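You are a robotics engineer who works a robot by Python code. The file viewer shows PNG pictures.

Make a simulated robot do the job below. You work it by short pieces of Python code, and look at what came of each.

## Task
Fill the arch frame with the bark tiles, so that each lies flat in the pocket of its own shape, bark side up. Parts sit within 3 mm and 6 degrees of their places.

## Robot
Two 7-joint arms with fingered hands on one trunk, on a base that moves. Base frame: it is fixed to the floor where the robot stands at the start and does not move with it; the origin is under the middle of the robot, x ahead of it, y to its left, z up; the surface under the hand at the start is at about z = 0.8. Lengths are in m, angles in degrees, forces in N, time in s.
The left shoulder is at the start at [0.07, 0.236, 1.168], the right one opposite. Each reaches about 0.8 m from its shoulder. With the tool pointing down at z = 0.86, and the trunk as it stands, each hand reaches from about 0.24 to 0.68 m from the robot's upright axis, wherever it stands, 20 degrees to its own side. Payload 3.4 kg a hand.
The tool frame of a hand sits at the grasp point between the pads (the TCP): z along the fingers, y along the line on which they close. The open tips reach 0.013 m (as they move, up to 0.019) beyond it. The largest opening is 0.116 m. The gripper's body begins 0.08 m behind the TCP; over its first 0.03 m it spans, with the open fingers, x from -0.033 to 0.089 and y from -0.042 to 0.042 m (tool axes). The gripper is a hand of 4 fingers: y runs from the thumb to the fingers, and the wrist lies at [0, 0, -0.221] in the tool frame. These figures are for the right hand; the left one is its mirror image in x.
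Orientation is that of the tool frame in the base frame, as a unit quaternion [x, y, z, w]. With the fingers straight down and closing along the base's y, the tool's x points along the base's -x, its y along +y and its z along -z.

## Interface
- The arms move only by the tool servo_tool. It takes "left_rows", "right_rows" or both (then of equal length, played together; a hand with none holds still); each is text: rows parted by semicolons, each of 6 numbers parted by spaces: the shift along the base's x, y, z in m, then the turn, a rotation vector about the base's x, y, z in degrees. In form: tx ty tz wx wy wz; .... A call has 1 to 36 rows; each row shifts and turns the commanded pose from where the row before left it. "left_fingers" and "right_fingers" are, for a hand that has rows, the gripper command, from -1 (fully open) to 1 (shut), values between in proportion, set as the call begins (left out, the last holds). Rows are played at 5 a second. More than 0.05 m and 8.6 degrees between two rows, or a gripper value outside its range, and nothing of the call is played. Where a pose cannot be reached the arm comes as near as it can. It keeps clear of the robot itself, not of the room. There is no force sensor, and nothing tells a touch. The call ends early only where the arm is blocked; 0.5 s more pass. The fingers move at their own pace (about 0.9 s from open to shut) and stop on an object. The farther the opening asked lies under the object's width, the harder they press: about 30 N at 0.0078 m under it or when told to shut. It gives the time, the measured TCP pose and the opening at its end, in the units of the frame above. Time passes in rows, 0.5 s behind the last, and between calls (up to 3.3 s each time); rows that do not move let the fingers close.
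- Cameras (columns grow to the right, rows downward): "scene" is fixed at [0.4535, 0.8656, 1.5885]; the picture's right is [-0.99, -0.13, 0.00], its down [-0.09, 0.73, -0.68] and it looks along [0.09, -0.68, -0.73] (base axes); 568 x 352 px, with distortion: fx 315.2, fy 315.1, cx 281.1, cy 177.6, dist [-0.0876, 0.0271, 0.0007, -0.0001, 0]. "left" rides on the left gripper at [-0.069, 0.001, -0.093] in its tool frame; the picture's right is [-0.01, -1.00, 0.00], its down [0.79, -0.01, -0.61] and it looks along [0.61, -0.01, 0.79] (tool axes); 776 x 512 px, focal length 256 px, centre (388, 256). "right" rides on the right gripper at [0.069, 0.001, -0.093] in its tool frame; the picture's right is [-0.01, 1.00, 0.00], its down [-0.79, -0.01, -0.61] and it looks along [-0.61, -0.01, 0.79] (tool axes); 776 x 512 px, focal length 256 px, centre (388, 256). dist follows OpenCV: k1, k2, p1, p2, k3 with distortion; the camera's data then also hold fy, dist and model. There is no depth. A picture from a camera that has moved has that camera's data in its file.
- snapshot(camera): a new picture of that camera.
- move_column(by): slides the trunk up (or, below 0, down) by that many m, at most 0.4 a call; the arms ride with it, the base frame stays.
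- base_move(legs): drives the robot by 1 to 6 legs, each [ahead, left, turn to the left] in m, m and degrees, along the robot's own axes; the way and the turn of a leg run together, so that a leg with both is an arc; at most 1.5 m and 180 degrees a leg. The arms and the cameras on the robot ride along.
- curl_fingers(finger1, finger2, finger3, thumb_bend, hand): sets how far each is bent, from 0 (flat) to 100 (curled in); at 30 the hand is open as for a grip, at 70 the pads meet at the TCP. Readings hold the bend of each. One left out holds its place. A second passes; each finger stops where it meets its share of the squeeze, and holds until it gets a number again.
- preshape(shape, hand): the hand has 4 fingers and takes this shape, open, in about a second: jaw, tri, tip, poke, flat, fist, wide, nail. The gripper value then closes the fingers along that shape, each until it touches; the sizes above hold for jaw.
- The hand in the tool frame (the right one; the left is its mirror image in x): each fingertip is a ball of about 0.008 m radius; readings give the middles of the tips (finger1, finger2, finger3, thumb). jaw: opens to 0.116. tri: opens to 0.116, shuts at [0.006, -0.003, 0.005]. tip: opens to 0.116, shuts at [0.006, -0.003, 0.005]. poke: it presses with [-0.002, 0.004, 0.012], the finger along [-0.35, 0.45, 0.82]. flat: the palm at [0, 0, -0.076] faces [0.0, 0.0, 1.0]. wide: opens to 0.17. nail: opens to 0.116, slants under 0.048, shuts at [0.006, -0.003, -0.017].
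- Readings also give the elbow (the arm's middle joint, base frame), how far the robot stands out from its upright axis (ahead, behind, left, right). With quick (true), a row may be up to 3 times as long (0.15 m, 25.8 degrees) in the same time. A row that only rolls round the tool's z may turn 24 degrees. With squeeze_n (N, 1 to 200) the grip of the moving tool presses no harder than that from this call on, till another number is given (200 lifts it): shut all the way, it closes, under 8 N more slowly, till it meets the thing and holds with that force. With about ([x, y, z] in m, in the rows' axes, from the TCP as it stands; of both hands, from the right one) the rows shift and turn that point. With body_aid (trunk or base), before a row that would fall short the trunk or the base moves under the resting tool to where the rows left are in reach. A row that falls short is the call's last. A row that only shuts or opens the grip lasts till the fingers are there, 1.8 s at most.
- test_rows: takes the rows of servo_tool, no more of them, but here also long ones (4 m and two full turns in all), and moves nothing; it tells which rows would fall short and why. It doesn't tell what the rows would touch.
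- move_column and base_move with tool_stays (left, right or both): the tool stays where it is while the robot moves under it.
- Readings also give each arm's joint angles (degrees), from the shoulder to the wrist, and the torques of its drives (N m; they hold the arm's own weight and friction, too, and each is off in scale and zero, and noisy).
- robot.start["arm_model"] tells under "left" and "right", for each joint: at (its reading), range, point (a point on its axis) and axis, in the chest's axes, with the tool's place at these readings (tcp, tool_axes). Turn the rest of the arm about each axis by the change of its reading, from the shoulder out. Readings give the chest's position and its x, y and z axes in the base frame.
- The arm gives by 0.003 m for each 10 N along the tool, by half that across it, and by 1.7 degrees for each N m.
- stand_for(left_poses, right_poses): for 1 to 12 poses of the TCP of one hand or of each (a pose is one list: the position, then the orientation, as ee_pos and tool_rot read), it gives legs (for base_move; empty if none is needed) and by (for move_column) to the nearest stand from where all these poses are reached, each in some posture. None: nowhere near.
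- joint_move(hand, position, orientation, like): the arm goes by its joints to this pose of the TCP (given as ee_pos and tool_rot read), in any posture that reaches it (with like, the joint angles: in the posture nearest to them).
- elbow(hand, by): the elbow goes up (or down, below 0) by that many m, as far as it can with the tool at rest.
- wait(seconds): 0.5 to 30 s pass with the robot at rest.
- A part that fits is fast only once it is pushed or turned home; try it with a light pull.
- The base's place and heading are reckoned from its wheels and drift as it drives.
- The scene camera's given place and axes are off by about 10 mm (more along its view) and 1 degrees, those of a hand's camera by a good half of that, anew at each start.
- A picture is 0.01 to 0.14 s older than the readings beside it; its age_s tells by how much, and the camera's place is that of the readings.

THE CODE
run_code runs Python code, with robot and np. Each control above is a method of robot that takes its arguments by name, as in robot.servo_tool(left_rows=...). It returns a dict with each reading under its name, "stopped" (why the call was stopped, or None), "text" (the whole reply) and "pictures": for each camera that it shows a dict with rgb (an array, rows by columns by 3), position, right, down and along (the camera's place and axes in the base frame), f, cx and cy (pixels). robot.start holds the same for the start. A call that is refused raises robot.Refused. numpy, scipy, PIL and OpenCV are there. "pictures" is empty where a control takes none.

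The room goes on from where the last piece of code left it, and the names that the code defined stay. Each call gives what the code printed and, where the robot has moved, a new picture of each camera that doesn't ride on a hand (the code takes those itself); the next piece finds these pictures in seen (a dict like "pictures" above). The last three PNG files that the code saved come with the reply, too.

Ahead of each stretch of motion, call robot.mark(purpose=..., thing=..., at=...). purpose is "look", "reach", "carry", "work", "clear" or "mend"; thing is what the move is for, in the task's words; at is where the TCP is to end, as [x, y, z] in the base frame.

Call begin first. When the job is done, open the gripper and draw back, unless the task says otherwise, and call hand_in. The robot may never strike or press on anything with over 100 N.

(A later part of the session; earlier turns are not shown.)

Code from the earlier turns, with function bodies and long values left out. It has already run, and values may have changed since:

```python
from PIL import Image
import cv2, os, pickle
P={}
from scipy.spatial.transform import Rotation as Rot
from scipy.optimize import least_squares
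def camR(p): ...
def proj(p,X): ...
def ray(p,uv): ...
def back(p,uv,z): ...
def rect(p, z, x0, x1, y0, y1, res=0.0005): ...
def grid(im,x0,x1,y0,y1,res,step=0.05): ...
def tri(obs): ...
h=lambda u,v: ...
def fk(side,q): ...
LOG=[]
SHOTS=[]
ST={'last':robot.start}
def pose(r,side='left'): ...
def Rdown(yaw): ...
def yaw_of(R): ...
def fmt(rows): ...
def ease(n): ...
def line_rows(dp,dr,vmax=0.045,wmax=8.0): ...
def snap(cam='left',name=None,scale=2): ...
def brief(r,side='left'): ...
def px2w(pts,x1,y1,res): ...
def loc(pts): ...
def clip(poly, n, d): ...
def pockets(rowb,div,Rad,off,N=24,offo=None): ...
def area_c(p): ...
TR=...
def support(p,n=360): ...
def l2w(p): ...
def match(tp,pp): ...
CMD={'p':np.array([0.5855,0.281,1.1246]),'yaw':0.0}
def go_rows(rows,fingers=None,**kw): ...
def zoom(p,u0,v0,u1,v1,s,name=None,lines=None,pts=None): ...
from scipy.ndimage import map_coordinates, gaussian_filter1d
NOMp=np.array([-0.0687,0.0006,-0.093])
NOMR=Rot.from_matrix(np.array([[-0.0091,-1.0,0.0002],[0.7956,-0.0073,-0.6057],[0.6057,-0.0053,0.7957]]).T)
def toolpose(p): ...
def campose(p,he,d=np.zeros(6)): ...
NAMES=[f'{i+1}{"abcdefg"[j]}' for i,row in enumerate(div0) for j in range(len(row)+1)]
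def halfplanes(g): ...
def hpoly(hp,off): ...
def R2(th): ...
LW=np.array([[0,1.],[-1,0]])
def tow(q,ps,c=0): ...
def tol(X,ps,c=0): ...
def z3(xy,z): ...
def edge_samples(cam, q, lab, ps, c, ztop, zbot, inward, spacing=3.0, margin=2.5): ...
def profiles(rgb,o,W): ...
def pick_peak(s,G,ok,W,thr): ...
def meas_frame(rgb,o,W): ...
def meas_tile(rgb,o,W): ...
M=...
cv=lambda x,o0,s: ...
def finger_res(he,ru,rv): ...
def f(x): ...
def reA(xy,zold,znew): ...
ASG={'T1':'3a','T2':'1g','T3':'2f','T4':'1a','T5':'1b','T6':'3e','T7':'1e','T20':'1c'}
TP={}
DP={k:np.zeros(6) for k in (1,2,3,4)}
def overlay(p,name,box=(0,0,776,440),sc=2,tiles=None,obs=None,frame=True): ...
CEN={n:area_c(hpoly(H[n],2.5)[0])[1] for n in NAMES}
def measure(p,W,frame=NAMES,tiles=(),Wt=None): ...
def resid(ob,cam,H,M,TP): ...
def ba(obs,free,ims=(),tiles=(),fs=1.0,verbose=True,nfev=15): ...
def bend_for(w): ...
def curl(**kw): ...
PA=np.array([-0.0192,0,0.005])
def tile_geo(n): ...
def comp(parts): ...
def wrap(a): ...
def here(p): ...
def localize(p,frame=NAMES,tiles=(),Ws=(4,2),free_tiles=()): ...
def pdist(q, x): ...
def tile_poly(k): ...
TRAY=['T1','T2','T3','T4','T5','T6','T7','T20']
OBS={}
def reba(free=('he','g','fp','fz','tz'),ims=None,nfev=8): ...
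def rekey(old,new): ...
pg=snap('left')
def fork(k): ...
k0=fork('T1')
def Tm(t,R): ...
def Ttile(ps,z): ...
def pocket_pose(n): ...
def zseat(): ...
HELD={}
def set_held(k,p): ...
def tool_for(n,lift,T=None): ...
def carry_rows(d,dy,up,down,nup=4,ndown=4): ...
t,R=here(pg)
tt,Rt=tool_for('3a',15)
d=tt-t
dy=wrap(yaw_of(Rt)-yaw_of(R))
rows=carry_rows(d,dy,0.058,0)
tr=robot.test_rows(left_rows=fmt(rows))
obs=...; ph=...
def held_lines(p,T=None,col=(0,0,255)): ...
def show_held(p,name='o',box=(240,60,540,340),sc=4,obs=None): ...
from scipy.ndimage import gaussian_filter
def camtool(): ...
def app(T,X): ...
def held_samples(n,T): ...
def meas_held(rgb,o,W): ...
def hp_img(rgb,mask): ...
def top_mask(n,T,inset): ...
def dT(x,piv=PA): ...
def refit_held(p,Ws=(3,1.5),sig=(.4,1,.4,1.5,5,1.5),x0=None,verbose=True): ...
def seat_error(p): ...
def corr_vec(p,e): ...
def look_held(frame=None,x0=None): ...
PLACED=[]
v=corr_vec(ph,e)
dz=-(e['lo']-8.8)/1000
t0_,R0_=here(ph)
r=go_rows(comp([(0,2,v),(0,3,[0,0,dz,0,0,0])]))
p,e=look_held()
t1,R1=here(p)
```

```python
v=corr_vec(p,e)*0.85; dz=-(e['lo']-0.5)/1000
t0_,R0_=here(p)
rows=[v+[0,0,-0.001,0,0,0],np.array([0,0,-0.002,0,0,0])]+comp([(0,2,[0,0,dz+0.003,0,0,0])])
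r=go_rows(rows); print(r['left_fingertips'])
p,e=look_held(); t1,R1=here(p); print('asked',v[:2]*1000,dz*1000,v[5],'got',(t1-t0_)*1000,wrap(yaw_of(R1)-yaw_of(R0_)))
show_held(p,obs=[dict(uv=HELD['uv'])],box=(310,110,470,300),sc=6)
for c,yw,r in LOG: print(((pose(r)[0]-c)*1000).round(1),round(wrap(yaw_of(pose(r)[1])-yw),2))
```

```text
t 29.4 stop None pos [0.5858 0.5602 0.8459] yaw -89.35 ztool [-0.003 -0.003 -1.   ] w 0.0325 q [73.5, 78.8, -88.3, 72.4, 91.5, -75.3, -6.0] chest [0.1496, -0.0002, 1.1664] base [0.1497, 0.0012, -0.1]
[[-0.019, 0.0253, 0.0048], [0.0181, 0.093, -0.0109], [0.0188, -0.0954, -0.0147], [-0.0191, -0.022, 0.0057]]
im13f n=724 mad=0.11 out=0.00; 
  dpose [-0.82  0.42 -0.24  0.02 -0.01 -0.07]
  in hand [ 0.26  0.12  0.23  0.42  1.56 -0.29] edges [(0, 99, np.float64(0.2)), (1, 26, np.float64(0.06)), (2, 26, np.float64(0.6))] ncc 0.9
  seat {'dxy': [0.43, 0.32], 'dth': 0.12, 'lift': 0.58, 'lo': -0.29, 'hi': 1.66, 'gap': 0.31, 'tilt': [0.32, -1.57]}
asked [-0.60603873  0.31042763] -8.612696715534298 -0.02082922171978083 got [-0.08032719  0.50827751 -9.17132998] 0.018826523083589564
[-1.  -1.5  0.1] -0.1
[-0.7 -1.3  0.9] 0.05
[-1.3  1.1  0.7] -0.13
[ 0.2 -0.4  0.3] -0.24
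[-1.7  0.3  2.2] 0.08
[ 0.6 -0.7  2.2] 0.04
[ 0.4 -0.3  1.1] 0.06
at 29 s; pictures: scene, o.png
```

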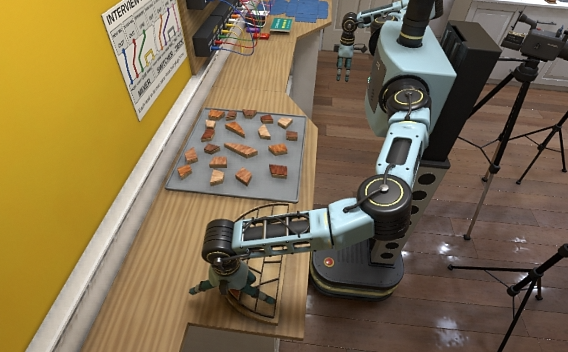

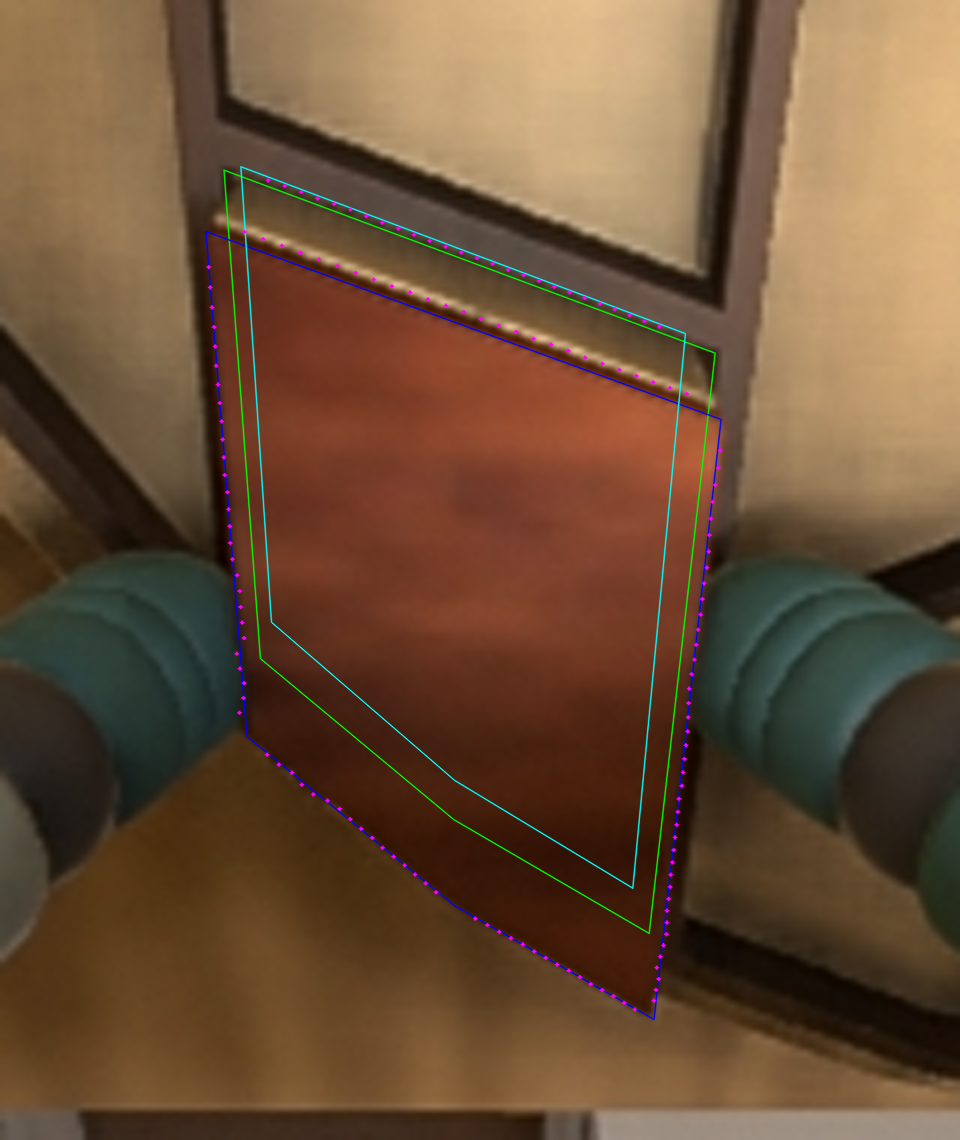

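```python
OBS[13]=p['obs']
# correct the right camera's first picture with the known tiles (homography on the tile tops)
TRraw={k:px2w(v,0.92,0.24,0.0004) for k,v in TR.items()}
src=[];dst=[]
for k,kk in (('T1','T1o'),('T3','T3'),('T4','T4'),('T5','T5'),('T6','T6'),('T7','T7')):
    q=tile_poly(kk); a=TRraw[k]*1000; sh=area_c(q)[1]-area_c(a)[1]
    for v_ in a:
        j=np.argmin(np.linalg.norm(q-(v_+sh),axis=1))
        if np.linalg.norm(q[j]-v_-sh)<4: src.append(v_); dst.append(q[j])
src=np.array(src);dst=np.array(dst); A_,_=cv2.estimateAffinePartial2D(src,dst,ransacReprojThreshold=3); print(A_)
RAW={k:TRraw[k]*1000@A_[:,:2].T+A_[:,2] for k in TRraw if k not in TRAY}
cB=campose(SHOTS[3],M['he'],DP[3]); cC=campose(SHOTS[4],M['he'],DP[4])
bk=lambda c,pts:back(c,np.array([h(*q) for q in pts]),M['tz'][0]/1000)[:,:2]*1000
RAW['T19']=bk(cB,[(298,100),(402,125),(442,208),(390,263)])
RAW['T17']=bk(cB,[(63,92),(146,148),(160,250),(40,168)])
RAW['T18']=bk(cC,[(683,752),(738,735),(779,781),(722,786)])
H=halfplanes(M['g']); CAND={}
for k in sorted(RAW,key=lambda s:int(s[1:])):
    res=sorted([(np.hypot(m[0],m[2]*0.5),n,m) for n in NAMES for m in [match(RAW[k],hpoly(H[n],2.3)[0])]])
    CAND[k]=[(n,m[1]) for _,n,m in res[:5]]
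    print(k,area_c(RAW[k])[1].round(0),[(n,float(round(m[0],2)),m[1],float(round(m[2],1))) for _,n,m in res[:4]])
for i in (4,9):
    c=campose(SHOTS[i],M['he'],DP[i]); zoom(SHOTS[i],0,240,520,460,3,f'z{i}',[(proj(c,z3(RAW[k]/1000,M['tz'][0])),(0,0,255)) for k in RAW])
```

```text
[[ 0.96836047  0.00250109 18.54679023]
 [-0.00250109  0.96836047 -2.70496034]]
T8 [ 692. -194.] [('2a', 0.65, 90, -0.2), ('2b', 0.83, 270, -1.3), ('3b', 0.89, 89, 1.5), ('1b', 1.94, 90, -1.4)]
T9 [ 761. -173.] [('3b', 0.7, 179, -0.2), ('2a', 0.99, 180, -2.0), ('2b', 1.0, 359, -3.1), ('1b', 1.03, 179, -3.1)]
T10 [ 825. -168.] [('1d', 0.36, 262, -0.2), ('2c', 0.46, 83, 1.6), ('2b', 2.44, 262, 2.6), ('2a', 2.47, 82, 3.7)]
T11 [ 828. -100.] [('1f', 1.0, 88, 0.3), ('2d', 0.95, 84, 1.3), ('1b', 2.13, 87, -2.7), ('1a', 2.86, 3, 1.5)]
T12 [818. -37.] [('3c', 0.83, 354, 0.1), ('2e', 0.71, 355, -1.5), ('2f', 0.99, 175, -1.1), ('1c', 1.61, 357, -2.0)]
T13 [726. -90.] [('4b', 0.9, 241, 0.0), ('4a', 5.67, 40, -7.3), ('3e', 6.69, 242, 7.0), ('3a', 7.86, 31, 11.2)]
T14 [675.  30.] [('4a', 1.49, 244, -0.4), ('4b', 5.73, 84, 6.9), ('3e', 10.54, 83, 13.9), ('3a', 10.62, 235, 18.1)]
T15 [786.  37.] [('3d', 0.7, 256, -0.4), ('2d', 2.8, 320, -0.4), ('1e', 2.88, 66, -0.3), ('1f', 3.24, 325, -1.5)]
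T16 [848.  85.] [('2f', 0.79, 35, -0.2), ('3c', 1.37, 214, 0.9), ('2e', 1.52, 215, -0.6), ('1g', 1.55, 215, -2.6)]
T17 [845. 162.] [('1f', 0.94, 214, -0.0), ('2d', 2.03, 209, 1.0), ('1b', 2.61, 215, -3.0), ('1a', 2.98, 134, 1.1)]
T18 [739. 104.] [('2c', 0.85, 279, -0.5), ('1d', 1.15, 98, -2.4), ('2b', 2.88, 99, 0.4), ('2a', 2.95, 279, 1.5)]
T19 [728. 175.] [('2b', 0.16, 4, -0.1), ('2a', 0.63, 184, 1.0), ('3b', 0.63, 183, 2.7), ('1b', 1.9, 184, -0.2)]
at 29 s; pictures: z4.png, z9.png
```

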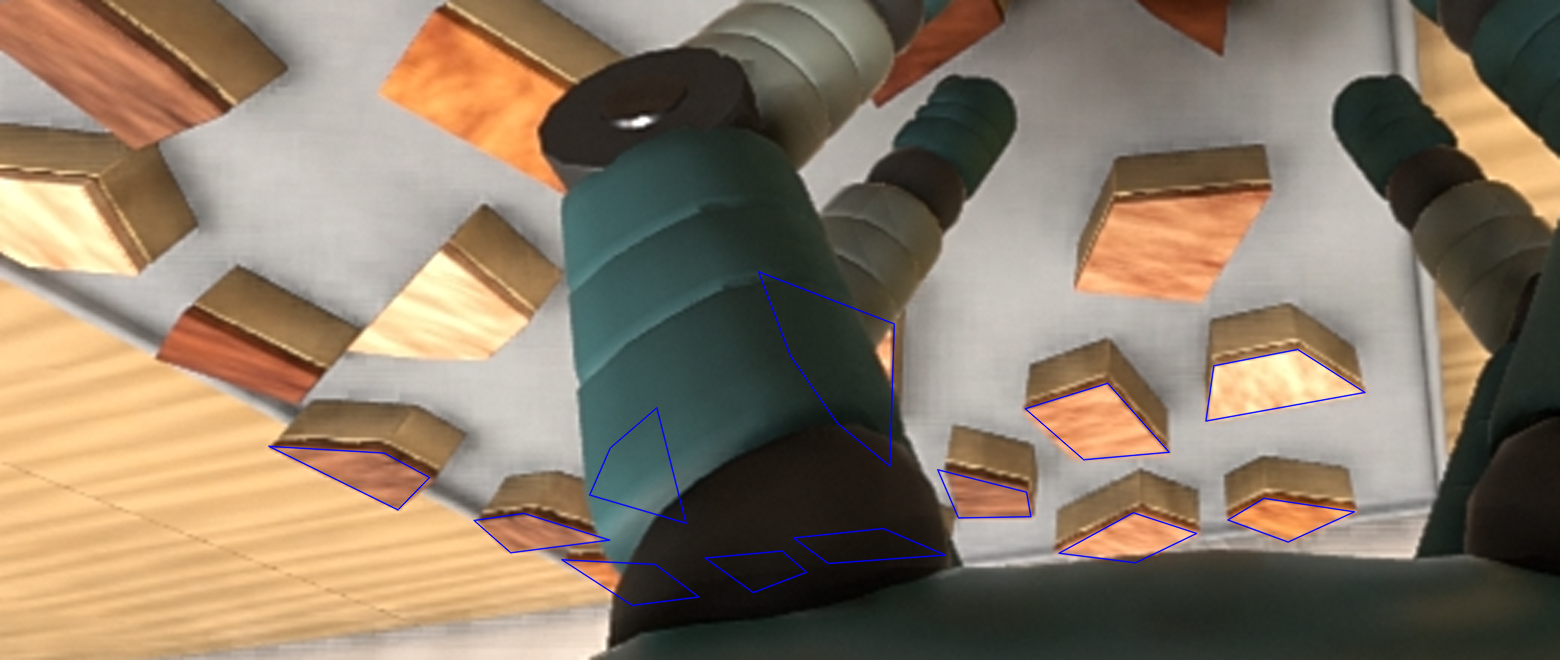

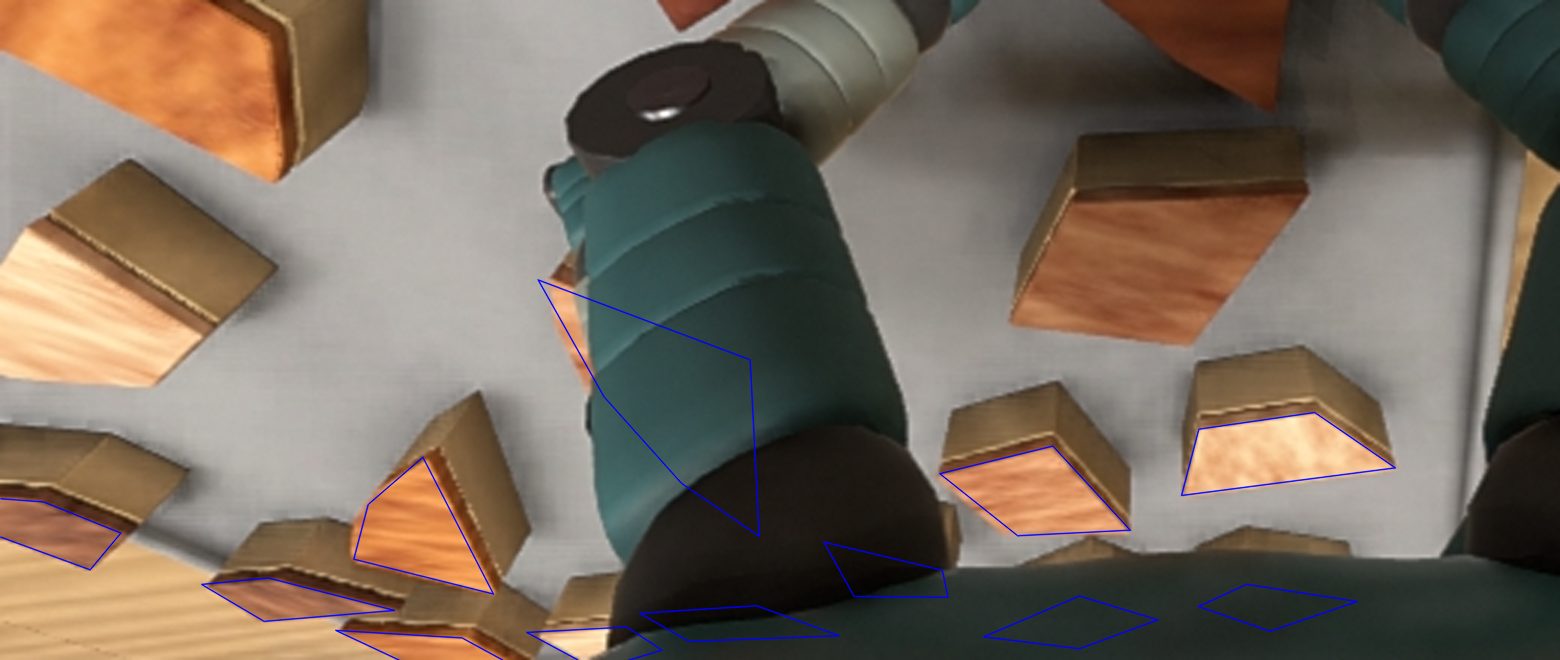

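```python
def try_tile(ps0,n,ims,Ws=(5,3,2)):
    TP['x']=np.array(ps0,float); ASG['x']=n
    for W in Ws:
        obs=sum([measure(SHOTS[i],W,[],['x']) for i in ims],[])
        if not obs: return 9,0,TP.pop('x')
        ba(obs,[],(),['x'],fs=W/4,verbose=False,nfev=10)
    r=np.concatenate([o['r'] for o in obs]); return np.sqrt(np.mean(np.minimum(r*r,1))),int((abs(r)<0.5).sum()),TP.pop('x')
CAND['T3']=[('2f',113),('2e',293),('3c',292)]; CAND['T20']=[('1c',56),('1g',56)]; CAND['T5']=[('1b',336),('2b',156)]
C0={k:area_c(RAW[k])[1] for k in RAW}; C0.update({k:TP[k][:2].copy() for k in ('T3','T20','T5')})
FIT={}
for k in sorted(CAND,key=lambda s:int(s[1:])):
    out=[(n,)+try_tile(np.r_[C0[k],th],n,(2,3,4,6,9)) for n,th in CAND[k][:3]]; FIT[k]={o[0]:o[3] for o in out}
    print(k,[(n,float(round(e_,2)),c_) for n,e_,c_,ps in out])
```

```text
T3 [('2f', 0.15, 302), ('2e', 0.27, 286), ('3c', 0.73, 81)]
T5 [('1b', 0.33, 63), ('2b', 0.62, 31)]
T8 [('2a', 0.17, 70), ('2b', 0.29, 77), ('3b', 0.26, 73)]
T9 [('3b', 0.2, 24), ('2a', 0.31, 22), ('2b', 0.29, 26)]
T10 [('1d', 0.34, 17), ('2c', 0.64, 10), ('2b', 0.49, 13)]
T11 [('1f', 0.23, 13), ('2d', 0.15, 12), ('1b', 0.47, 10)]
T12 [('3c', 9.0, 0), ('2e', 0.35, 2), ('2f', 9.0, 0)]
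T13 [('4b', 0.17, 74), ('4a', 0.6, 42), ('3e', 0.5, 24)]
T14 [('4a', 0.24, 103), ('4b', 0.61, 38), ('3e', 0.66, 26)]
T15 [('3d', 0.07, 35), ('2d', 0.39, 27), ('1e', 0.27, 15)]
T16 [('2f', 0.36, 36), ('3c', 0.4, 30), ('2e', 0.38, 38)]
T17 [('1f', 0.24, 108), ('2d', 0.61, 56), ('1b', 0.41, 89)]
T18 [('2c', 0.23, 132), ('1d', 0.52, 89), ('2b', 0.35, 97)]
T19 [('2b', 0.24, 222), ('2a', 0.2, 180), ('3b', 0.33, 121)]
T20 [('1c', 0.29, 330), ('1g', 0.46, 209)]
at 29 s; pictures: none, as the robot has not moved
```

```python
NEW={'T8':'2a','T9':'3b','T10':'1d','T11':'2d','T12':'3c','T13':'4b','T14':'4a','T15':'3d','T16':'2e','T17':'1f','T18':'2c','T19':'2b'}
for k,n in NEW.items(): ASG[k]=n; TP[k]=FIT[k][n].copy()
TP['T12']=np.r_[C0['T12'],354.]
TRAY=[k for k in TRAY if k!='T1']+list(NEW)
SEAT={}
def hull_px(cam,xy,z0,z1):
    uv=proj(cam,np.vstack([z3(xy,z0),z3(xy,z1)]))
    if np.abs(uv).max()>5000: return None
    return cv2.convexHull(np.round(uv*16).astype(np.int32))
def finger_mask(p):
    m=np.zeros((512,776),np.uint8); uv=proj(camtool(),p['tips'][[0,3]])
    for (u,v),sg in zip(uv,(-1,1)):
        cv2.circle(m,(int(u),int(v)),23,1,-1)
        el=(int(392+sg*(150+0.42*(abs(u-392)-55))),278)
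        cv2.line(m,(int(u+sg*12),int(v+8)),el,1,50); cv2.line(m,(int(u+sg*45),int(v+33)),el,1,62)
        cv2.line(m,(el[0]-sg*6,305),(392+sg*140,430),1,104); cv2.circle(m,(392+sg*195,305),28,1,-1); cv2.line(m,(el[0]+sg*18,300),(392+sg*172,440),1,50)
    m[418:]=1; return m
def occl(p,cam,held=True):
    m=finger_mask(p) if p['id']>4 else np.zeros((512,776),np.uint8)
    if held and p.get('heldT') is not None:
        n=p['heldn']; xy=(hpoly(halfplanes(M['g'])[n],0.5)[0]-CEN[n])@LW.T/1000
        uv=proj(camtool(),app(p['heldT'],np.vstack([z3(xy,1.),z3(xy,-20.)]))); cv2.fillConvexPoly(m,cv2.convexHull(np.round(uv*16).astype(np.int32)),1,8,4)
    return m
def notin(m,o): return m[np.clip(np.round(o[:,1]).astype(int),0,511),np.clip(np.round(o[:,0]).astype(int),0,775)]==0
def top_samples(cam,n,ps,z):
    q,lab=hpoly(halfplanes(M['g'])[n],M['tz'][2]); cl=tol(cam['position'],ps,CEN[n]); hp=halfplanes(M['g'])[n]
    dist=hp[:,:2]@cl-hp[:,2]+M['tz'][2]; hgt=cam['position'][2]*1000-z
    a=edge_samples(cam,q,lab,ps,CEN[n],z,z,False,spacing=3.5); ratio=dist[a[:,4].astype(int)]/hgt
    far=a[ratio<0.03].copy(); far[:,5]=0
    b=edge_samples(cam,q,lab,ps,CEN[n],z-M['bz'][0],z-M['bz'][0],False,spacing=3.5); ratio=dist[b[:,4].astype(int)]/hgt
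    near=b[(ratio>0.2)&(ratio*b[:,6]>0.3)].copy(); near[:,5]=1
    return np.vstack([far,near])
M['bz']=np.array([3.0,2.3,2.3])
def measure(p,W,frame=NAMES,tiles=(),Wt=None):
    cam=campose(p,M['he'],DP.setdefault(p['id'],np.zeros(6))); H=halfplanes(M['g']); obs=[]
    m=occl(p,cam); mf=m.copy(); placed=p.get('placed',[])
    for n in placed:
        hl=hull_px(cam,tow(hpoly(H[n],1.2)[0],TP['S'+n],CEN[n]),M['fz'][0]-1,zseat())
        if hl is not None: cv2.fillConvexPoly(mf,hl,1,8,4)
    mf=cv2.dilate(mf,np.ones((3,3),np.uint8))
    def add(kind,n,o,d,ok,**kw):
        if ok.sum()>=3: obs.append(dict(im=p['id'],kind=kind,n=n,uv=(o[:,:2]+d[:,None]*o[:,2:4])[ok],lab=o[ok,4].astype(int),top=o[ok,5]>0,sc=o[ok,6],**kw))
    for n in frame:
        if n in placed: continue
        q,lab=hpoly(H[n],M['fz'][2]); o=edge_samples(cam,q,lab,M['fp'],0,M['fz'][0],M['fz'][0]-M['fz'][1],True); o=o[notin(mf,o)]
        if len(o): add('f',n,o,*meas_frame(p['rgb'],o,W))
    if len(frame) and p['id']>13:
        hp=outer_hp(H); q,lab=hpoly(hp,-M['fz'][2]); o=edge_samples(cam,q,lab,M['fp'],0,M['fz'][0],M['fz'][0]-M['fz'][1],False); o=o[notin(mf,o)]
        if len(o):
            oo=o.copy(); oo[:,2:4]*=-1; d,ok=meas_frame(p['rgb'],oo,W); add('o','out',o,-d,ok)
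        for n in placed:
            o=top_samples(cam,n,TP['S'+n],zseat()); o=o[notin(m,o)&(o[:,6]>0.5)]
            if len(o): add('s',n,o,*meas_held(p['rgb'],o,W),k='S'+n)
    mt=m if not p.get('grasp') else occl(p,cam,False)
    for k in tiles:
        n=ASG[k]; q,lab=hpoly(H[n],M['tz'][2]); o=edge_samples(cam,q,lab,TP[k],CEN[n],M['tz'][0],M['tz'][0]-M['tz'][1],False,spacing=2.5); o=o[notin(mt,o)]
        if len(o): add('t',n,o,*meas_tile(p['rgb'],o,Wt or W),k=k)
    return obs
def outer_hp(H): hp=H['4a'].copy(); hp[:4]=[0,1,1000]; hp[0]=[0,-1,0]; return hp
def resid(ob,cam,H,M,TP):
    kd=ob['kind']; hp=(outer_hp(H) if kd=='o' else H[ob['n']])[ob['lab']]
    if kd in 'fo':
        z=np.where(ob['top'],M['fz'][0],M['fz'][0]-M['fz'][1]); q=tol(back(cam,ob['uv'],z/1000),M['fp']); sg=1 if kd=='f' else -1; off=sg*M['fz'][2]; bias=sg*M['fz'][3]
    elif kd=='t':
        z=np.where(ob['top'],M['tz'][0],M['tz'][0]-M['tz'][1]); q=tol(back(cam,ob['uv'],z/1000),TP[ob['k']],CEN[ob['n']]); off=np.where(ob['top'],M['tz'][2],M['tz'][3]); bias=M['tz'][4]
    else:
        zs=M['fz'][0]-M['fz'][1]+M['tz'][1]; z=np.where(ob['top'],zs-M['bz'][0],zs); q=tol(back(cam,ob['uv'],z/1000),TP[ob['k']],CEN[ob['n']]); off=np.where(ob['top'],M['bz'][1],M['bz'][2]); bias=0
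    return ((q*hp[:,:2]).sum(1)-hp[:,2]+off)*ob['sc']-bias
def stats(obs):
    s=''
    for kd in 'fost':
        r=[o['r'] for o in obs if o['kind']==kd]
        if r: r=np.concatenate(r); s+=f' {kd}:{len(r)}/{1.48*np.median(abs(r)):.2f}/{(abs(r)>1).mean():.2f}'
    return s
def localize(p,frame=NAMES,tiles=(),Ws=(4,2),free_tiles=()):
    for W in Ws:
        obs=measure(p,W,frame,tiles,Wt=W*1.5)
        if not obs: print('no edges'); p['obs']=[]; return []
        ba(obs,[],(p['id'],),[k for k in free_tiles if any(o.get('k')==k for o in obs)],fs=max(W/4,0.5),verbose=False,nfev=10)
    p['obs']=obs; print('  im',p['id'],stats(obs),'dpose',DP[p['id']].round(2)); return obs
def shot(held=False):
    p=snap('left'); p['placed']=list(PLACED)
    if held: p['heldT']=HELD['T'].copy(); p['heldn']=HELD['n']
    return p
def view(p,name,box=(0,0,776,440),sc=2,tiles=None,held=False):
    cam=campose(p,M['he'],DP[p['id']]); H=halfplanes(M['g'])
    ln=[(proj(cam,z3(tow(hpoly(H[n],M['fz'][2])[0],M['fp']),M['fz'][0])),(0,255,0)) for n in NAMES if n not in p['placed']]
    ln+=[(proj(cam,z3(tow(hpoly(H[n],M['tz'][2])[0],TP['S'+n],CEN[n]),zseat())),(0,255,255)) for n in p['placed']]
    ln+=[(proj(cam,z3(tile_poly(k)/1000,M['tz'][0])),(0,0,255)) for k in (TRAY if tiles is None else tiles)]
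    if held: ln+=held_lines(p)
    return zoom(p,*box,sc,name,[l for l in ln if np.abs(l[0]).max()<3000],[(o['uv'],(255,0,255)) for o in p.get('obs',[])])
def release(wnext,at=None):
    n=HELD['n']; t=pose(ST['last'])[0]
    robot.mark(purpose='clear',thing='bark tile',at=list(map(float,t)))
    b=bend_for(wnext); r=curl(finger1=b,thumb_bend=b)
    PLACED.append(n); TP['S'+n]=pocket_pose(n); ASG['S'+n]=n
    p=shot(); obs=localize(p,Ws=(4,3,2),free_tiles=['S'+n]); OBS[p['id']]=obs
    r_=np.concatenate([o['r'] for o in obs if o.get('k')=='S'+n] or [[9]])
    print('  seated',n,'off',(TP['S'+n]-pocket_pose(n)).round(2),'n',len(r_),'mad',round(1.48*np.median(abs(r_)),2),'out',round((abs(r_)>1).mean(),2)); return p
p=release(53)
view(p,'o'); m=finger_mask(p); im=p['rgb'].copy(); im[m>0]=im[m>0]//2+[100,0,0]; Image.fromarray(im).save('m.png')
```

```text
t 30.7 stop None pos [0.5858 0.5602 0.8455] yaw -89.51 ztool [-0.003 -0.003 -1.   ] w 0.0566 q [73.5, 78.8, -88.3, 72.4, 91.5, -75.3, -6.0] chest [0.1498, -0.0001, 1.1663] base [0.1497, 0.0012, -0.1]
tips [[-0.02, 0.0352, 0.0055], [0.0181, 0.093, -0.0109], [0.0188, -0.0954, -0.0147], [-0.0189, -0.0357, 0.004]] [51.0, 0.0, 0.0, 50.0]
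  im 14  f:689/0.11/0.00 o:81/0.16/0.02 s:91/0.34/0.13 dpose [-0.74  0.4  -0.25  0.04 -0.01  0.  ]
  seated 3a off [-0.59 -0.49 -0.02] n 91 mad 0.34 out 0.13
at 31 s; pictures: scene, o.png, m.png
```

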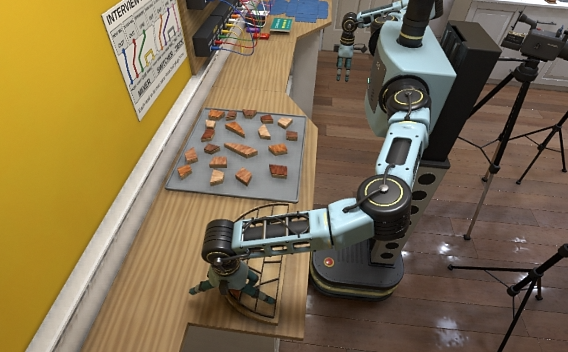

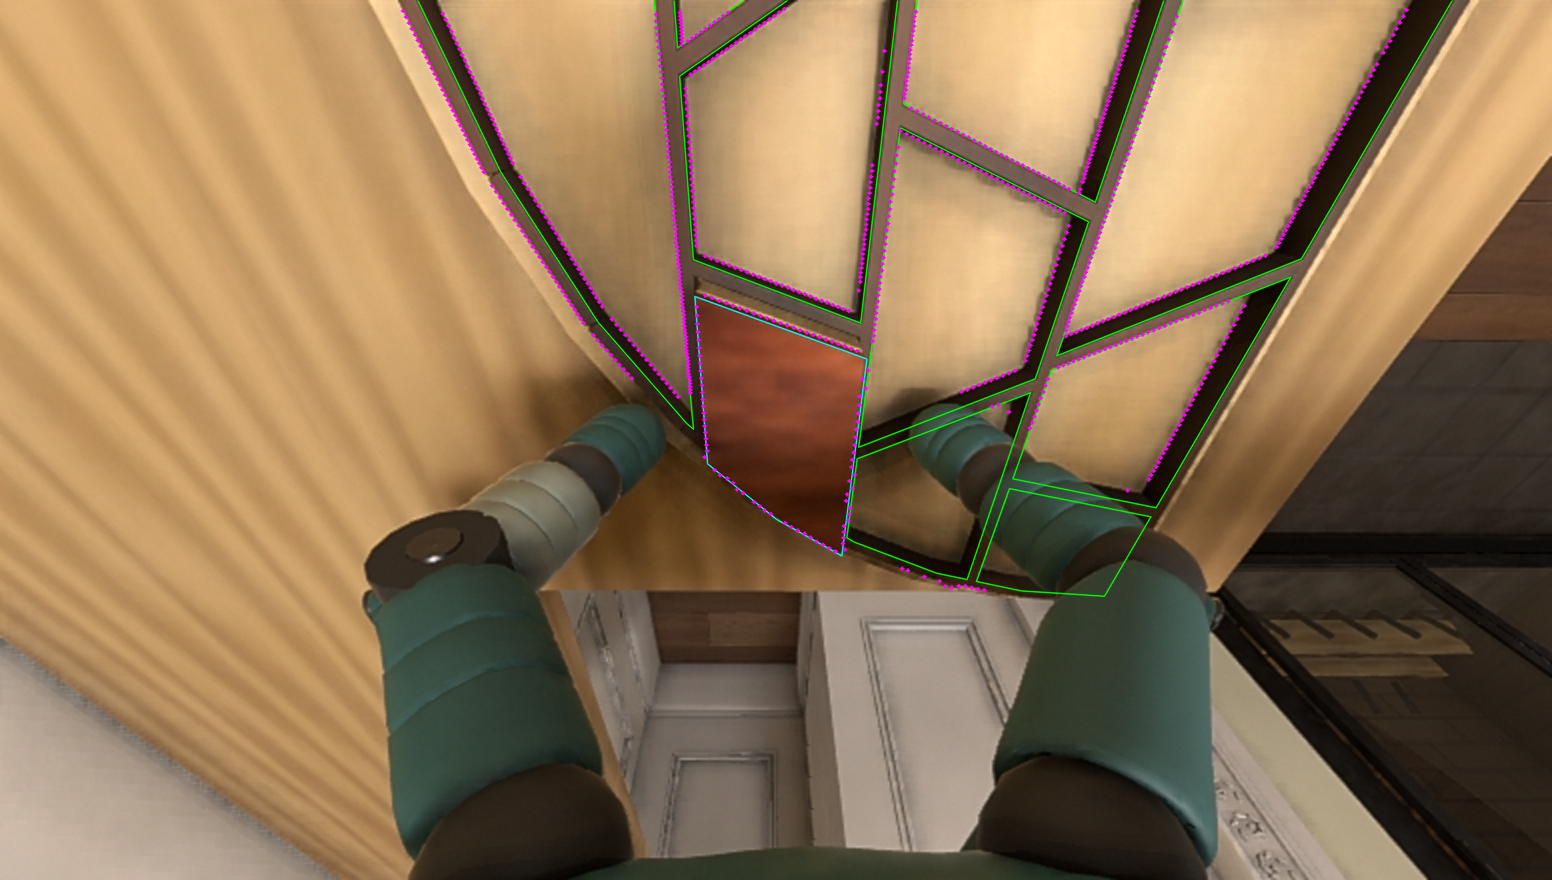

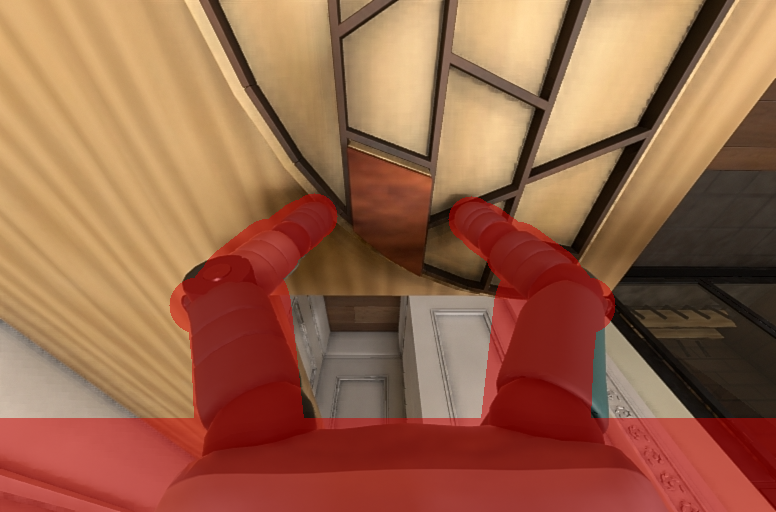

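```python
rows_=[]
for i,ks in ((4,['T1o','T2o','T3','T20']),(6,[k0,'T2o','T3','T20']),(9,[k0,'T2','T3','T20']),(10,['T1','T2','T3','T20'])):
    pp=SHOTS[i]; cam=campose(pp,M['he'],DP[i]); m=finger_mask(pp); H=halfplanes(M['g'])
    for k in ks:
        n=ASG[k]; o=top_samples(cam,n,TP[k],M['tz'][0]); o=o[notin(m,o)]
        d,ok=meas_held(pp['rgb'],o,2.5); o=o[ok]; uv=o[:,:2]+d[ok,None]*o[:,2:4]; hp=H[n][o[:,4].astype(int)]
        dd=lambda z:(tol(back(cam,uv,z/1000),TP[k],CEN[n])*hp[:,:2]).sum(1)-hp[:,2]
        a=dd(M['tz'][0]); b=dd(M['tz'][0]-1)-a
        for l in np.unique(o[:,4]):
            s_=o[:,4]==l
            if s_.sum()>3: rows_.append((o[s_,5][0],np.median(a[s_]),np.median(b[s_]),np.median(o[s_,6]),s_.sum()))
A=np.array(rows_); print(A[np.argsort(A[:,0]*10+A[:,2])].round(2))
s1=A[A[:,0]==1]; f=least_squares(lambda x:(s1[:,1]+x[0]*s1[:,2]+x[1])*s1[:,3],[3,2.3],loss='soft_l1',f_scale=0.2); print(f.x,f.fun.round(2))
s0=A[A[:,0]==0]; print(np.average(s0[:,1],weights=s0[:,3]**2))
M['bz']=np.array([f.x[0],f.x[1],-np.average(s0[:,1],weights=s0[:,3]**2)])
obs=localize(p,Ws=(2,2),free_tiles=['S3a']); OBS[p['id']]=obs; print(TP['S3a']-pocket_pose('3a'))
# wall and ledge behind the tray
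c3=campose(SHOTS[3],M['he'],DP[3]); c4=campose(SHOTS[4],M['he'],DP[4]); c6=campose(SHOTS[6],M['he'],DP[6])
print('table far edge',back(c3,np.array(h(265,476)),0.8025),back(c4,np.array(h(1400,757)),0.8025))
def rayxz(c,uv): d=ray(c,np.array(h(*uv))); return c['position'][[0,2]],d[[0,2]]
def inter(a,b): t=np.linalg.solve(np.c_[a[1],-b[1]],b[0]-a[0]); return a[0]+a[1]*t[0]
cR=P['right']
print('ledge front top',inter(rayxz(c3,(100,595)),rayxz(cR,(1400,724))),'wall/ledge',inter(rayxz(c3,(100,697)),rayxz(cR,(1400,762))))
```

```text
[[ 0.   -2.12 -0.02  2.78  6.  ]
 [ 0.   -2.31  0.09  1.6  14.  ]
 [ 0.   -2.3   0.12  4.32 21.  ]
 [ 0.   -2.29  0.12  4.31 20.  ]
 [ 0.   -2.24  0.13  2.41 22.  ]
 [ 0.   -2.27  0.14  1.47 17.  ]
 [ 0.   -2.27  0.14  2.54 12.  ]
 [ 0.   -2.23  0.16  1.88 19.  ]
 [ 0.   -2.38  0.18  2.01 15.  ]
 [ 0.   -2.26  0.2   2.05 17.  ]
 [ 0.   -2.39  0.21  2.14 26.  ]
 [ 0.   -2.27  0.22  2.31 21.  ]
 [ 0.   -2.22  0.23  1.74  8.  ]
 [ 0.   -2.31  0.24  4.34  9.  ]
 [ 0.   -2.31  0.24  4.32  9.  ]
 [ 0.   -2.34  0.43  1.25 12.  ]
 [ 0.   -2.29  0.46  1.76  8.  ]
 [ 0.   -2.53  0.48  1.31  7.  ]
 [ 0.   -2.32  0.53  2.65  9.  ]
 [ 0.   -2.31  0.53  1.85 11.  ]
 [ 0.   -2.26  0.54  1.85 11.  ]
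 [ 0.   -2.42  0.56  1.2   6.  ]
 [ 0.   -2.35  0.58  0.96 11.  ]
 [ 0.   -2.24  0.63  1.66  9.  ]
 [ 0.   -2.08  0.64  1.66  9.  ]
 [ 0.   -2.25  0.68  1.34  5.  ]
 [ 0.   -2.3   0.71  1.33 17.  ]
 [ 0.   -2.26  0.71  1.33 17.  ]
 [ 0.   -2.25  0.8   1.18 13.  ]
 [ 0.   -2.41  0.81  1.42  8.  ]
 [ 0.   -2.32  0.87  2.09 48.  ]
 [ 0.   -2.32  0.87  2.09 47.  ]
 [ 0.   -2.33  0.94  1.27  7.  ]
 [ 0.   -2.32  0.98  1.76 11.  ]
 [ 0.   -2.22  1.43  0.62 10.  ]
 [ 0.   -2.38  1.55  0.78 13.  ]
 [ 0.   -2.36  1.58  0.84 15.  ]
 [ 0.   -2.37  1.58  0.84 15.  ]
 [ 0.   -2.27  1.94  0.67 14.  ]
 [ 0.   -2.28  1.96  1.06 30.  ]
 [ 0.   -2.33  1.96  1.06 29.  ]
 [ 0.   -2.3   2.22  0.82 33.  ]
 [ 1.    3.8  -1.77  1.04 29.  ]
 [ 1.    2.85 -1.53  1.39 30.  ]
 [ 1.    2.84 -1.53  1.39 31.  ]
 [ 1.    2.66 -1.43  0.91 18.  ]
 [ 1.    1.62 -1.27  0.92 14.  ]
 [ 1.    1.22 -1.1   0.78 13.  ]
 [ 1.    1.52 -1.09  1.17 20.  ]
 [ 1.    1.55 -1.09  1.17 20.  ]
 [ 1.    0.43 -0.81  2.27  9.  ]
 [ 1.    0.5  -0.81  2.28  9.  ]
 [ 1.   -0.11 -0.69  1.8   6.  ]
 [ 1.   -0.52 -0.61  1.83 19.  ]
 [ 1.   -0.75 -0.55  2.13 13.  ]
 [ 1.   -1.06 -0.44  2.52 42.  ]
 [ 1.   -1.06 -0.44  2.53 42.  ]
 [ 1.   -1.33 -0.4   1.43  6.  ]
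 [ 1.   -1.21 -0.37  1.32  8.  ]
 [ 1.   -1.35 -0.35  1.61 15.  ]
 [ 1.   -1.56 -0.29  2.59 24.  ]
 [ 1.   -1.52 -0.28  1.52 11.  ]
 [ 1.   -1.46 -0.28  1.52 11.  ]
 [ 1.   -1.59 -0.28  2.59 24.  ]
 [ 1.   -1.78 -0.25  1.69 10.  ]]
[3.61475244 2.61402085] [ 0.   -0.23 -0.15 -0.34 -0.12 -0.21 -0.23  0.01 -0.01  0.1   0.1   0.04 -0.09 -0.11  0.28  0.21  0.26  0.05 -0.1  -0.11  0.46  0.1   0.21]
-2.291315263190963
  im 14  f:688/0.11/0.00 o:81/0.16/0.02 s:92/0.33/0.15 dpose [-0.74  0.4  -0.26  0.03 -0.01  0.  ]
[-0.58050683 -0.61924239 -0.11639106]
table far edge [0.91299048 0.33102278 0.8025    ] [0.90312622 0.53561417 0.8025    ]
ledge front top [0.96344963 0.88521565] wall/ledge [1.05846775 0.88295226]
at 31 s; pictures: none, as the robot has not moved
```

```python
def pinch(n,mode='across'):
    # local pinch middle, axis angle, width
    q,lab=hpoly(halfplanes(M['g'])[n],M['tz'][2]); c=area_c(q)[1]
    if mode=='across' and n[0]!='4':
        g,w=tile_geo(n); return g,90.,w
    best=None
    for al in (np.arange(70,111,0.5) if mode=='across' else np.arange(-30,31,0.5)):
        u=np.array([np.cos(np.radians(al)),np.sin(np.radians(al))]); hp=halfplanes(M['g'])[n]; nu=hp[:,:2]@u; tt=(hp[:,2]-M['tz'][2]-hp[:,:2]@c)/np.where(abs(nu)<1e-9,1e-9,nu)
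        i=np.argmin(np.where(nu>1e-6,tt,1e9)); j=np.argmax(np.where(nu<-1e-6,tt,-1e9))
        b1=c+u*tt[i]+8*hp[i,:2]; b2=c+u*tt[j]+8*hp[j,:2]; cost=max(np.arccos(min(1,nu[i])),np.arccos(min(1,-nu[j])))
        if best is None or cost<best[0]: best=(cost,(b1+b2)/2,np.degrees(np.arctan2(*(b1-b2)[::-1])),np.linalg.norm(b1-b2)-16)
    return best[1:]
def grasp_pose(k,mode,yaw_near,depth,ps=None,ztop=None):
    n=ASG[k]; ps=TP[k] if ps is None else ps; g,al,w=pinch(n,mode); yaw=al-180+ps[2]; yaw+=180*np.round((yaw_near-yaw)/180)
    tips=np.array(ST['last']['left_fingertips']); pa=PA.copy(); pa[1]=np.clip((tips[0,1]+tips[3,1])/2,-0.0015,0.0015)*0.5
    G=tow(g[None],ps,CEN[n])[0]; return np.r_[G,((M['tz'][0] if ztop is None else ztop)-depth)/1000]-Rdown(yaw).apply(pa),yaw,w
def clearance(tcp,yaw,wopen,skip,polys=None):
    A=[[-0.0192,s*(wopen/2+8+e)/1000,0.005] for s in (1,-1) for e in (0,4)]; XA=(tcp+Rdown(yaw).apply(A))*1000
    XB=(tcp+Rdown(yaw).apply([[0.019,0.093,-0.011],[0.019,-0.095,-0.012]]))*1000
    polys=polys if polys is not None else {k:tile_poly(k) for k in TRAY if k!=skip}
    ca=min([(pdist(q,XA[:,:2]).min()-8,k) for k,q in polys.items()] or [(99,'')])
    fr=tow(hpoly(outer_hp(halfplanes(M['g'])),-2)[0],M['fp'])*1000
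    return round(float(ca[0]),1),ca[1],round(float(pdist(fr,XB[:,:2]).min()-12),0),round(float(max(XB[:,0].max()+12,XA[:,0].max()+8)),0)
def options(k,mode='across',depth=3.5,verbose=True):
    n=ASG[k]; out=[]; rot=wrap(TP[k][2]-M['fp'][2])
    for yn in (90,-90,-270,-450):
        tp,yp,w=grasp_pose(k,mode,yn if mode=='across' else yn+80,depth,pocket_pose(n),zseat())
        for rr in (rot,rot-360*np.sign(rot)):
            if abs(rr)>215: continue
            tg,yg,_=grasp_pose(k,mode,yp+rr,depth)
            if not -400<yg<60 or not -370<yp<100: continue
            up=np.array([0,0,0.058]); pts=[(CMD['p']+[0,0,0.035],CMD['yaw']),(np.r_[tg[:2],0.885],yg),(tg,yg),(tg+up,yg),(np.r_[tp[:2],tg[2]+0.058],yp),(tp,yp)]
            prev=(CMD['p'],CMD['yaw']); rows=[]
            for q in pts:
                m=1+int(abs(q[1]-prev[1])//150)
                rows+=[np.r_[(q[0]-prev[0])/m,0,0,(q[1]-prev[1])/m]]*m; prev=q
            cost=abs(yg-CMD['yaw'])+abs(yp-yg)
            try: txt=robot.test_rows(left_rows=fmt(rows))['text'].split('\n')[0]
            except robot.Refused as ex_: txt='refused '+str(ex_)
            ok=txt.startswith('every row'); cl=clearance(tg,yg,w+14,k)
            out.append(dict(k=k,mode=mode,depth=depth,yg=yg,yp=yp,cost=cost,ok=ok,cl=cl,w=w))
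            if verbose: print(' ',k,n,'pick',round(yg),'place',round(yp),'w',round(w,1),'cost',round(cost),'clear',cl,'OK' if ok else txt[:130])
    return out
for k in ('T2','T20','T6','T4','T5','T7'): options(k)
options('T3','along');
```

```text
T2 1g pick -2 place 90 w 41.4 cost 179 clear (44.0, 'T3', 39.0, 539.0) left hand would fall short: row 5, 6 (row 5: joint 6, 7 at its end (1 is at the shoulder); short by 0.12 m and 70.0 degrees; anoth
  T2 1g pick -182 place -90 w 41.4 cost 184 clear (43.8, 'T3', 56.0, 583.0) OK
  T2 1g pick -362 place -270 w 41.4 cost 364 clear (44.0, 'T3', 39.0, 539.0) left hand would fall short: row 3, 4, 5, 6 (row 3: joint 7 at its end (1 is at the shoulder); short by 0.04 m and 25.0 degrees; an
  T20 1c pick -34 place -90 w 41.4 cost 112 clear (36.4, 'T19', 71.0, 673.0) OK
  T20 1c pick -214 place -270 w 41.4 cost 181 clear (36.5, 'T19', 146.0, 737.0) OK
  T6 3e pick -64 place -90 w 33.5 cost 52 clear (28.7, 'T13', 299.0, 693.0) OK
  T6 3e pick -244 place -270 w 33.5 cost 181 clear (29.0, 'T13', 375.0, 729.0) OK
  T4 1a pick -84 place -90 w 41.4 cost 12 clear (35.2, 'T6', 293.0, 605.0) OK
  T4 1a pick -264 place -270 w 41.4 cost 181 clear (35.4, 'T6', 368.0, 615.0) left hand would fall short: row 6, 7 (row 6: joint 7 at its end (1 is at the shoulder); short by 0.059 m and 0.0 degrees; another 
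  T5 1b pick -114 place -90 w 41.4 cost 49 clear (6.9, 'T7', 333.0, 655.0) OK
  T5 1b pick -294 place -270 w 41.4 cost 229 clear (7.1, 'T7', 405.0, 625.0) left hand would fall short: row 6, 7 (row 6: joint 7 at its end (1 is at the shoulder); short by 0.025 m and 1.0 degrees; another 
  T7 1e pick -63 place -90 w 41.4 cost 53 clear (17.6, 'T5', 377.0, 693.0) OK
  T7 1e pick -243 place -270 w 41.4 cost 181 clear (17.5, 'T5', 453.0, 729.0) left hand would fall short: row 3, 4, 5 (row 3: joint 2 at its end (1 is at the shoulder); short by 0.029 m and 6.0 degrees; anoth
  T3 2f pick -53 place -165 w 51.6 cost 150 clear (30.6, 'T14', 173.0, 605.0) OK
  T3 2f pick -233 place -345 w 51.6 cost 256 clear (30.8, 'T14', 246.0, 653.0) left hand would fall short: row 5, 6 (row 5: joint 7 at its end (1 is at the shoulder); short by 0.067 m and 24.0 degrees; another
at 31 s; pictures: scene
```

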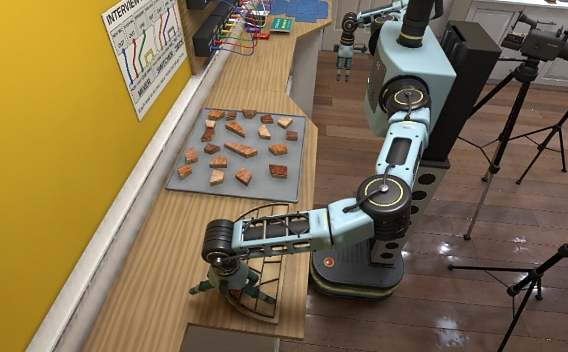

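```python
class Halt(Exception): pass
def brief(r,side='left'):
    p,R=pose(r,side); tp=np.array(r['left_fingertips'])
    print(' t',r['t'],'STOP '+str(r['stopped']) if r['stopped'] else '','pos',p.round(4),'yaw',round(yaw_of(R),1),'q',np.round(r['left_joint angles']).astype(int),'elbow z',r['left_elbow'][2],'A',(tp[[0,3],1:]*1000).round(1).ravel())
def curl(**kw):
    r=robot.curl_fingers(hand='left',**kw); ST['last']=r; brief(r); return r
def run_rows(rows,**kw):
    tr=robot.test_rows(left_rows=fmt(rows))['text']
    if not tr.startswith('every row'): raise Halt(tr)
    r=go_rows(rows,**kw)
    if r['stopped']: raise Halt('stopped')
    return r
OFF={'d':np.zeros(3)}
def tile_q(obs,k):
    r=[o['r'] for o in obs if o.get('k')==k]
    if not r: return 0,9.,0
    r=np.concatenate(r); labs=np.concatenate([o['lab'] for o in obs if o.get('k')==k])
    return int((abs(r)<0.7).sum()),float(np.sqrt(np.mean(np.minimum(r*r,1)))),len(np.unique(labs[abs(r)<0.7]))
def look_tile(k,Ws=(5,3,2),grasp=False):
    p=shot(); old=TP[k].copy(); fork(k)
    near=[t for t in TRAY if np.linalg.norm(TP[t][:2]-old[:2])<260]
    obs=localize(p,tiles=near,Ws=Ws,free_tiles=[k]+[t for t in near if t in ROUGH]); OBS[p['id']]=obs
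    q=tile_q(obs,k); print('  ',k,ASG[k],'moved',(TP[k]-old).round(2),'fit',q[0],round(q[1],2),q[2])
    if q[0]<45 or q[1]>0.42 or q[2]<3: view(p,'o'); raise Halt('tile not found well')
    return p
ROUGH=set(NEW)
def approach(o):
    k=o['k']; tg,yg,w=grasp_pose(k,o['mode'],o['yg'],o['depth']); t,R=here(SHOTS[-1])
    robot.mark(purpose='reach',thing='bark tile',at=list(map(float,tg)))
    d=tg+[0,0,0.026]-t; dy=yg-(CMD['yaw']+wrap(yaw_of(R)-CMD['yaw']))
    run_rows(carry_rows(d,dy,0.04,0),squeeze_n=o.get('sq',8))
    return look_tile(k)
def descend(o):
    k=o['k']; tg,yg,w=grasp_pose(k,o['mode'],o['yg'],o['depth']); t,R=here(SHOTS[-1]); d=tg-t; dy=wrap(yg-yaw_of(R))
    if np.linalg.norm(d[:2])>0.012: raise Halt('far off')
    cl=clearance(tg,yg,ST['last']['left_grip_width']*1000,k)
    if cl[0]<1.5: raise Halt(f'clearance {cl}')
    run_rows(comp([(0,2,[d[0],d[1],0,0,0,dy]),(0,4,[0,0,d[2],0,0,0])]))
    p=look_tile(k,Ws=(4,2)); tg,yg,w=grasp_pose(k,o['mode'],o['yg'],o['depth']); t,R=here(p); e=R.inv().apply(tg-t)*1000
    print('  grasp error (tool axes)',e.round(2),round(wrap(yg-yaw_of(R)),2)); o['e']=e
    if abs(e[0])>2.6 or abs(e[1])>3 or abs(e[2])>1.6: raise Halt('grasp off')
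    return p
def close(o):
    k=o['k']; b=bend_for(o['w']-9); curl(finger1=b,thumb_bend=b)
    p=look_tile(k,Ws=(5,3,2)); set_held(k,p); TRAY.remove(k); ROUGH.discard(k); p['heldT']=HELD['T'].copy(); p['heldn']=HELD['n']; p['grasp']=True
    tp=np.array(ST['last']['left_fingertips']); print('  squeeze',round(o['w']-((tp[0,1]-tp[3,1])*1000-16),2),'pinch below top',round((PA[2]-app(HELD['T'],np.zeros(3))[2])*1000,2))
    return p
def look_held(Ws=(4,2)):
    p=shot(True); localize(p,Ws=Ws); refit_held(p,x0=HELD.get('x')); e=seat_error(p); p['e']=e; p['x']=HELD['x'].copy(); return p,e
def carry(o,lift=24):
    n=HELD['n']; t,R=here(HELD['p']); tt,Rt=tool_for(n,lift); yp=o['yp']+wrap(yaw_of(Rt)-o['yp'])
    robot.mark(purpose='carry',thing='bark tile to its pocket',at=list(map(float,tool_for(n,1)[0])))
    run_rows(carry_rows(tt-t,yp-(CMD['yaw']+wrap(yaw_of(R)-CMD['yaw'])),0.06,0))
    p,e=look_held(); OBS[p['id']]=p['obs']
    if HELD['q']['ncc']<0.55 or HELD['q']['n']<50: show_held(p); raise Halt('in-hand fit poor')
    return p,e
MOVES=[]
def step(p,e,lo,gain=1.0,first=None):
    v=corr_vec(p,e)*gain; dz=-(e['lo']-lo)/1000; t0,R0=here(p)
    if first is None: rows=comp([(0,2,v),(0,3,[0,0,dz,0,0,0])])
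    else: rows=[v+[0,0,-first,0,0,0]]+comp([(0,3,[0,0,dz+first,0,0,0])])
    run_rows(rows); p,e=look_held(Ws=(3,2)); t1,R1=here(p)
    MOVES.append((v[:2]*1000,dz*1000,(t1-t0)*1000)); print('  asked',(v[:2]*1000).round(2),round(dz*1000,2),'got',((t1-t0)*1000).round(2)); return p,e
def best(k,mode='across',depth=3.5,**kw):
    os_=[o for o in options(k,mode,depth,False) if o['ok'] and o['cl'][0]>2 and o['cl'][2]>0]
    o=min(os_,key=lambda o:o['cost']); o.update(kw); print('plan',o); return o
o=best('T4',sq=4)
p=approach(o); view(p,'o1'); p=descend(o); p=close(o); view(p,'o2',box=(280,110,500,330),sc=4,tiles=[o['k']])
```

```text
plan {'k': 'T4', 'mode': 'across', 'depth': 3.5, 'yg': np.float64(-83.80508773689732), 'yp': np.float64(-89.92186990593703), 'cost': np.float64(11.723240987213956), 'ok': True, 'cl': (35.2, 'T6', 293.0, 605.0), 'w': np.float64(41.42511464337337), 'sq': 4}
 t 36.2  pos [ 0.502  -0.0565  0.8516] yaw -84.0 q [ 78   9 -95 100  77 -86  99] elbow z 1.1049 A [ 35.2   5.5 -35.7   4. ]
  im 15  t:577/0.20/0.01 dpose [-0.71  0.27  0.33  0.07  0.01  0.12]
   T4 1a moved [ 0.24 -0.35  0.02] fit 96 0.28 5
 t 37.4  pos [ 0.503  -0.0572  0.8287] yaw -84.0 q [ 75   8 -97  97  74 -83  98] elbow z 1.09 A [ 35.2   5.5 -35.7   4. ]
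  im 16  t:586/0.19/0.02 dpose [-0.18 -0.74  0.19 -0.01  0.01  0.16]
   T4 1a moved [-0.12 -0.02 -0.06] fit 97 0.34 5
  grasp error (tool axes) [ 0.97 -0.79  0.99] -0.11
 t 38.8  pos [ 0.503  -0.0572  0.8288] yaw -84.0 q [ 75   8 -97  97  74 -83  98] elbow z 1.09 A [ 30.    4.9 -25.2   5. ]
  im 17  t:562/0.20/0.02 dpose [-0.14 -0.71  0.21  0.03  0.03  0.17]
   T4 1a moved [ 3.06  0.22 -0.52] fit 76 0.23 5
  squeeze 2.23 pinch below top 2.41
at 39 s; pictures: scene, o1.png, o2.png
```

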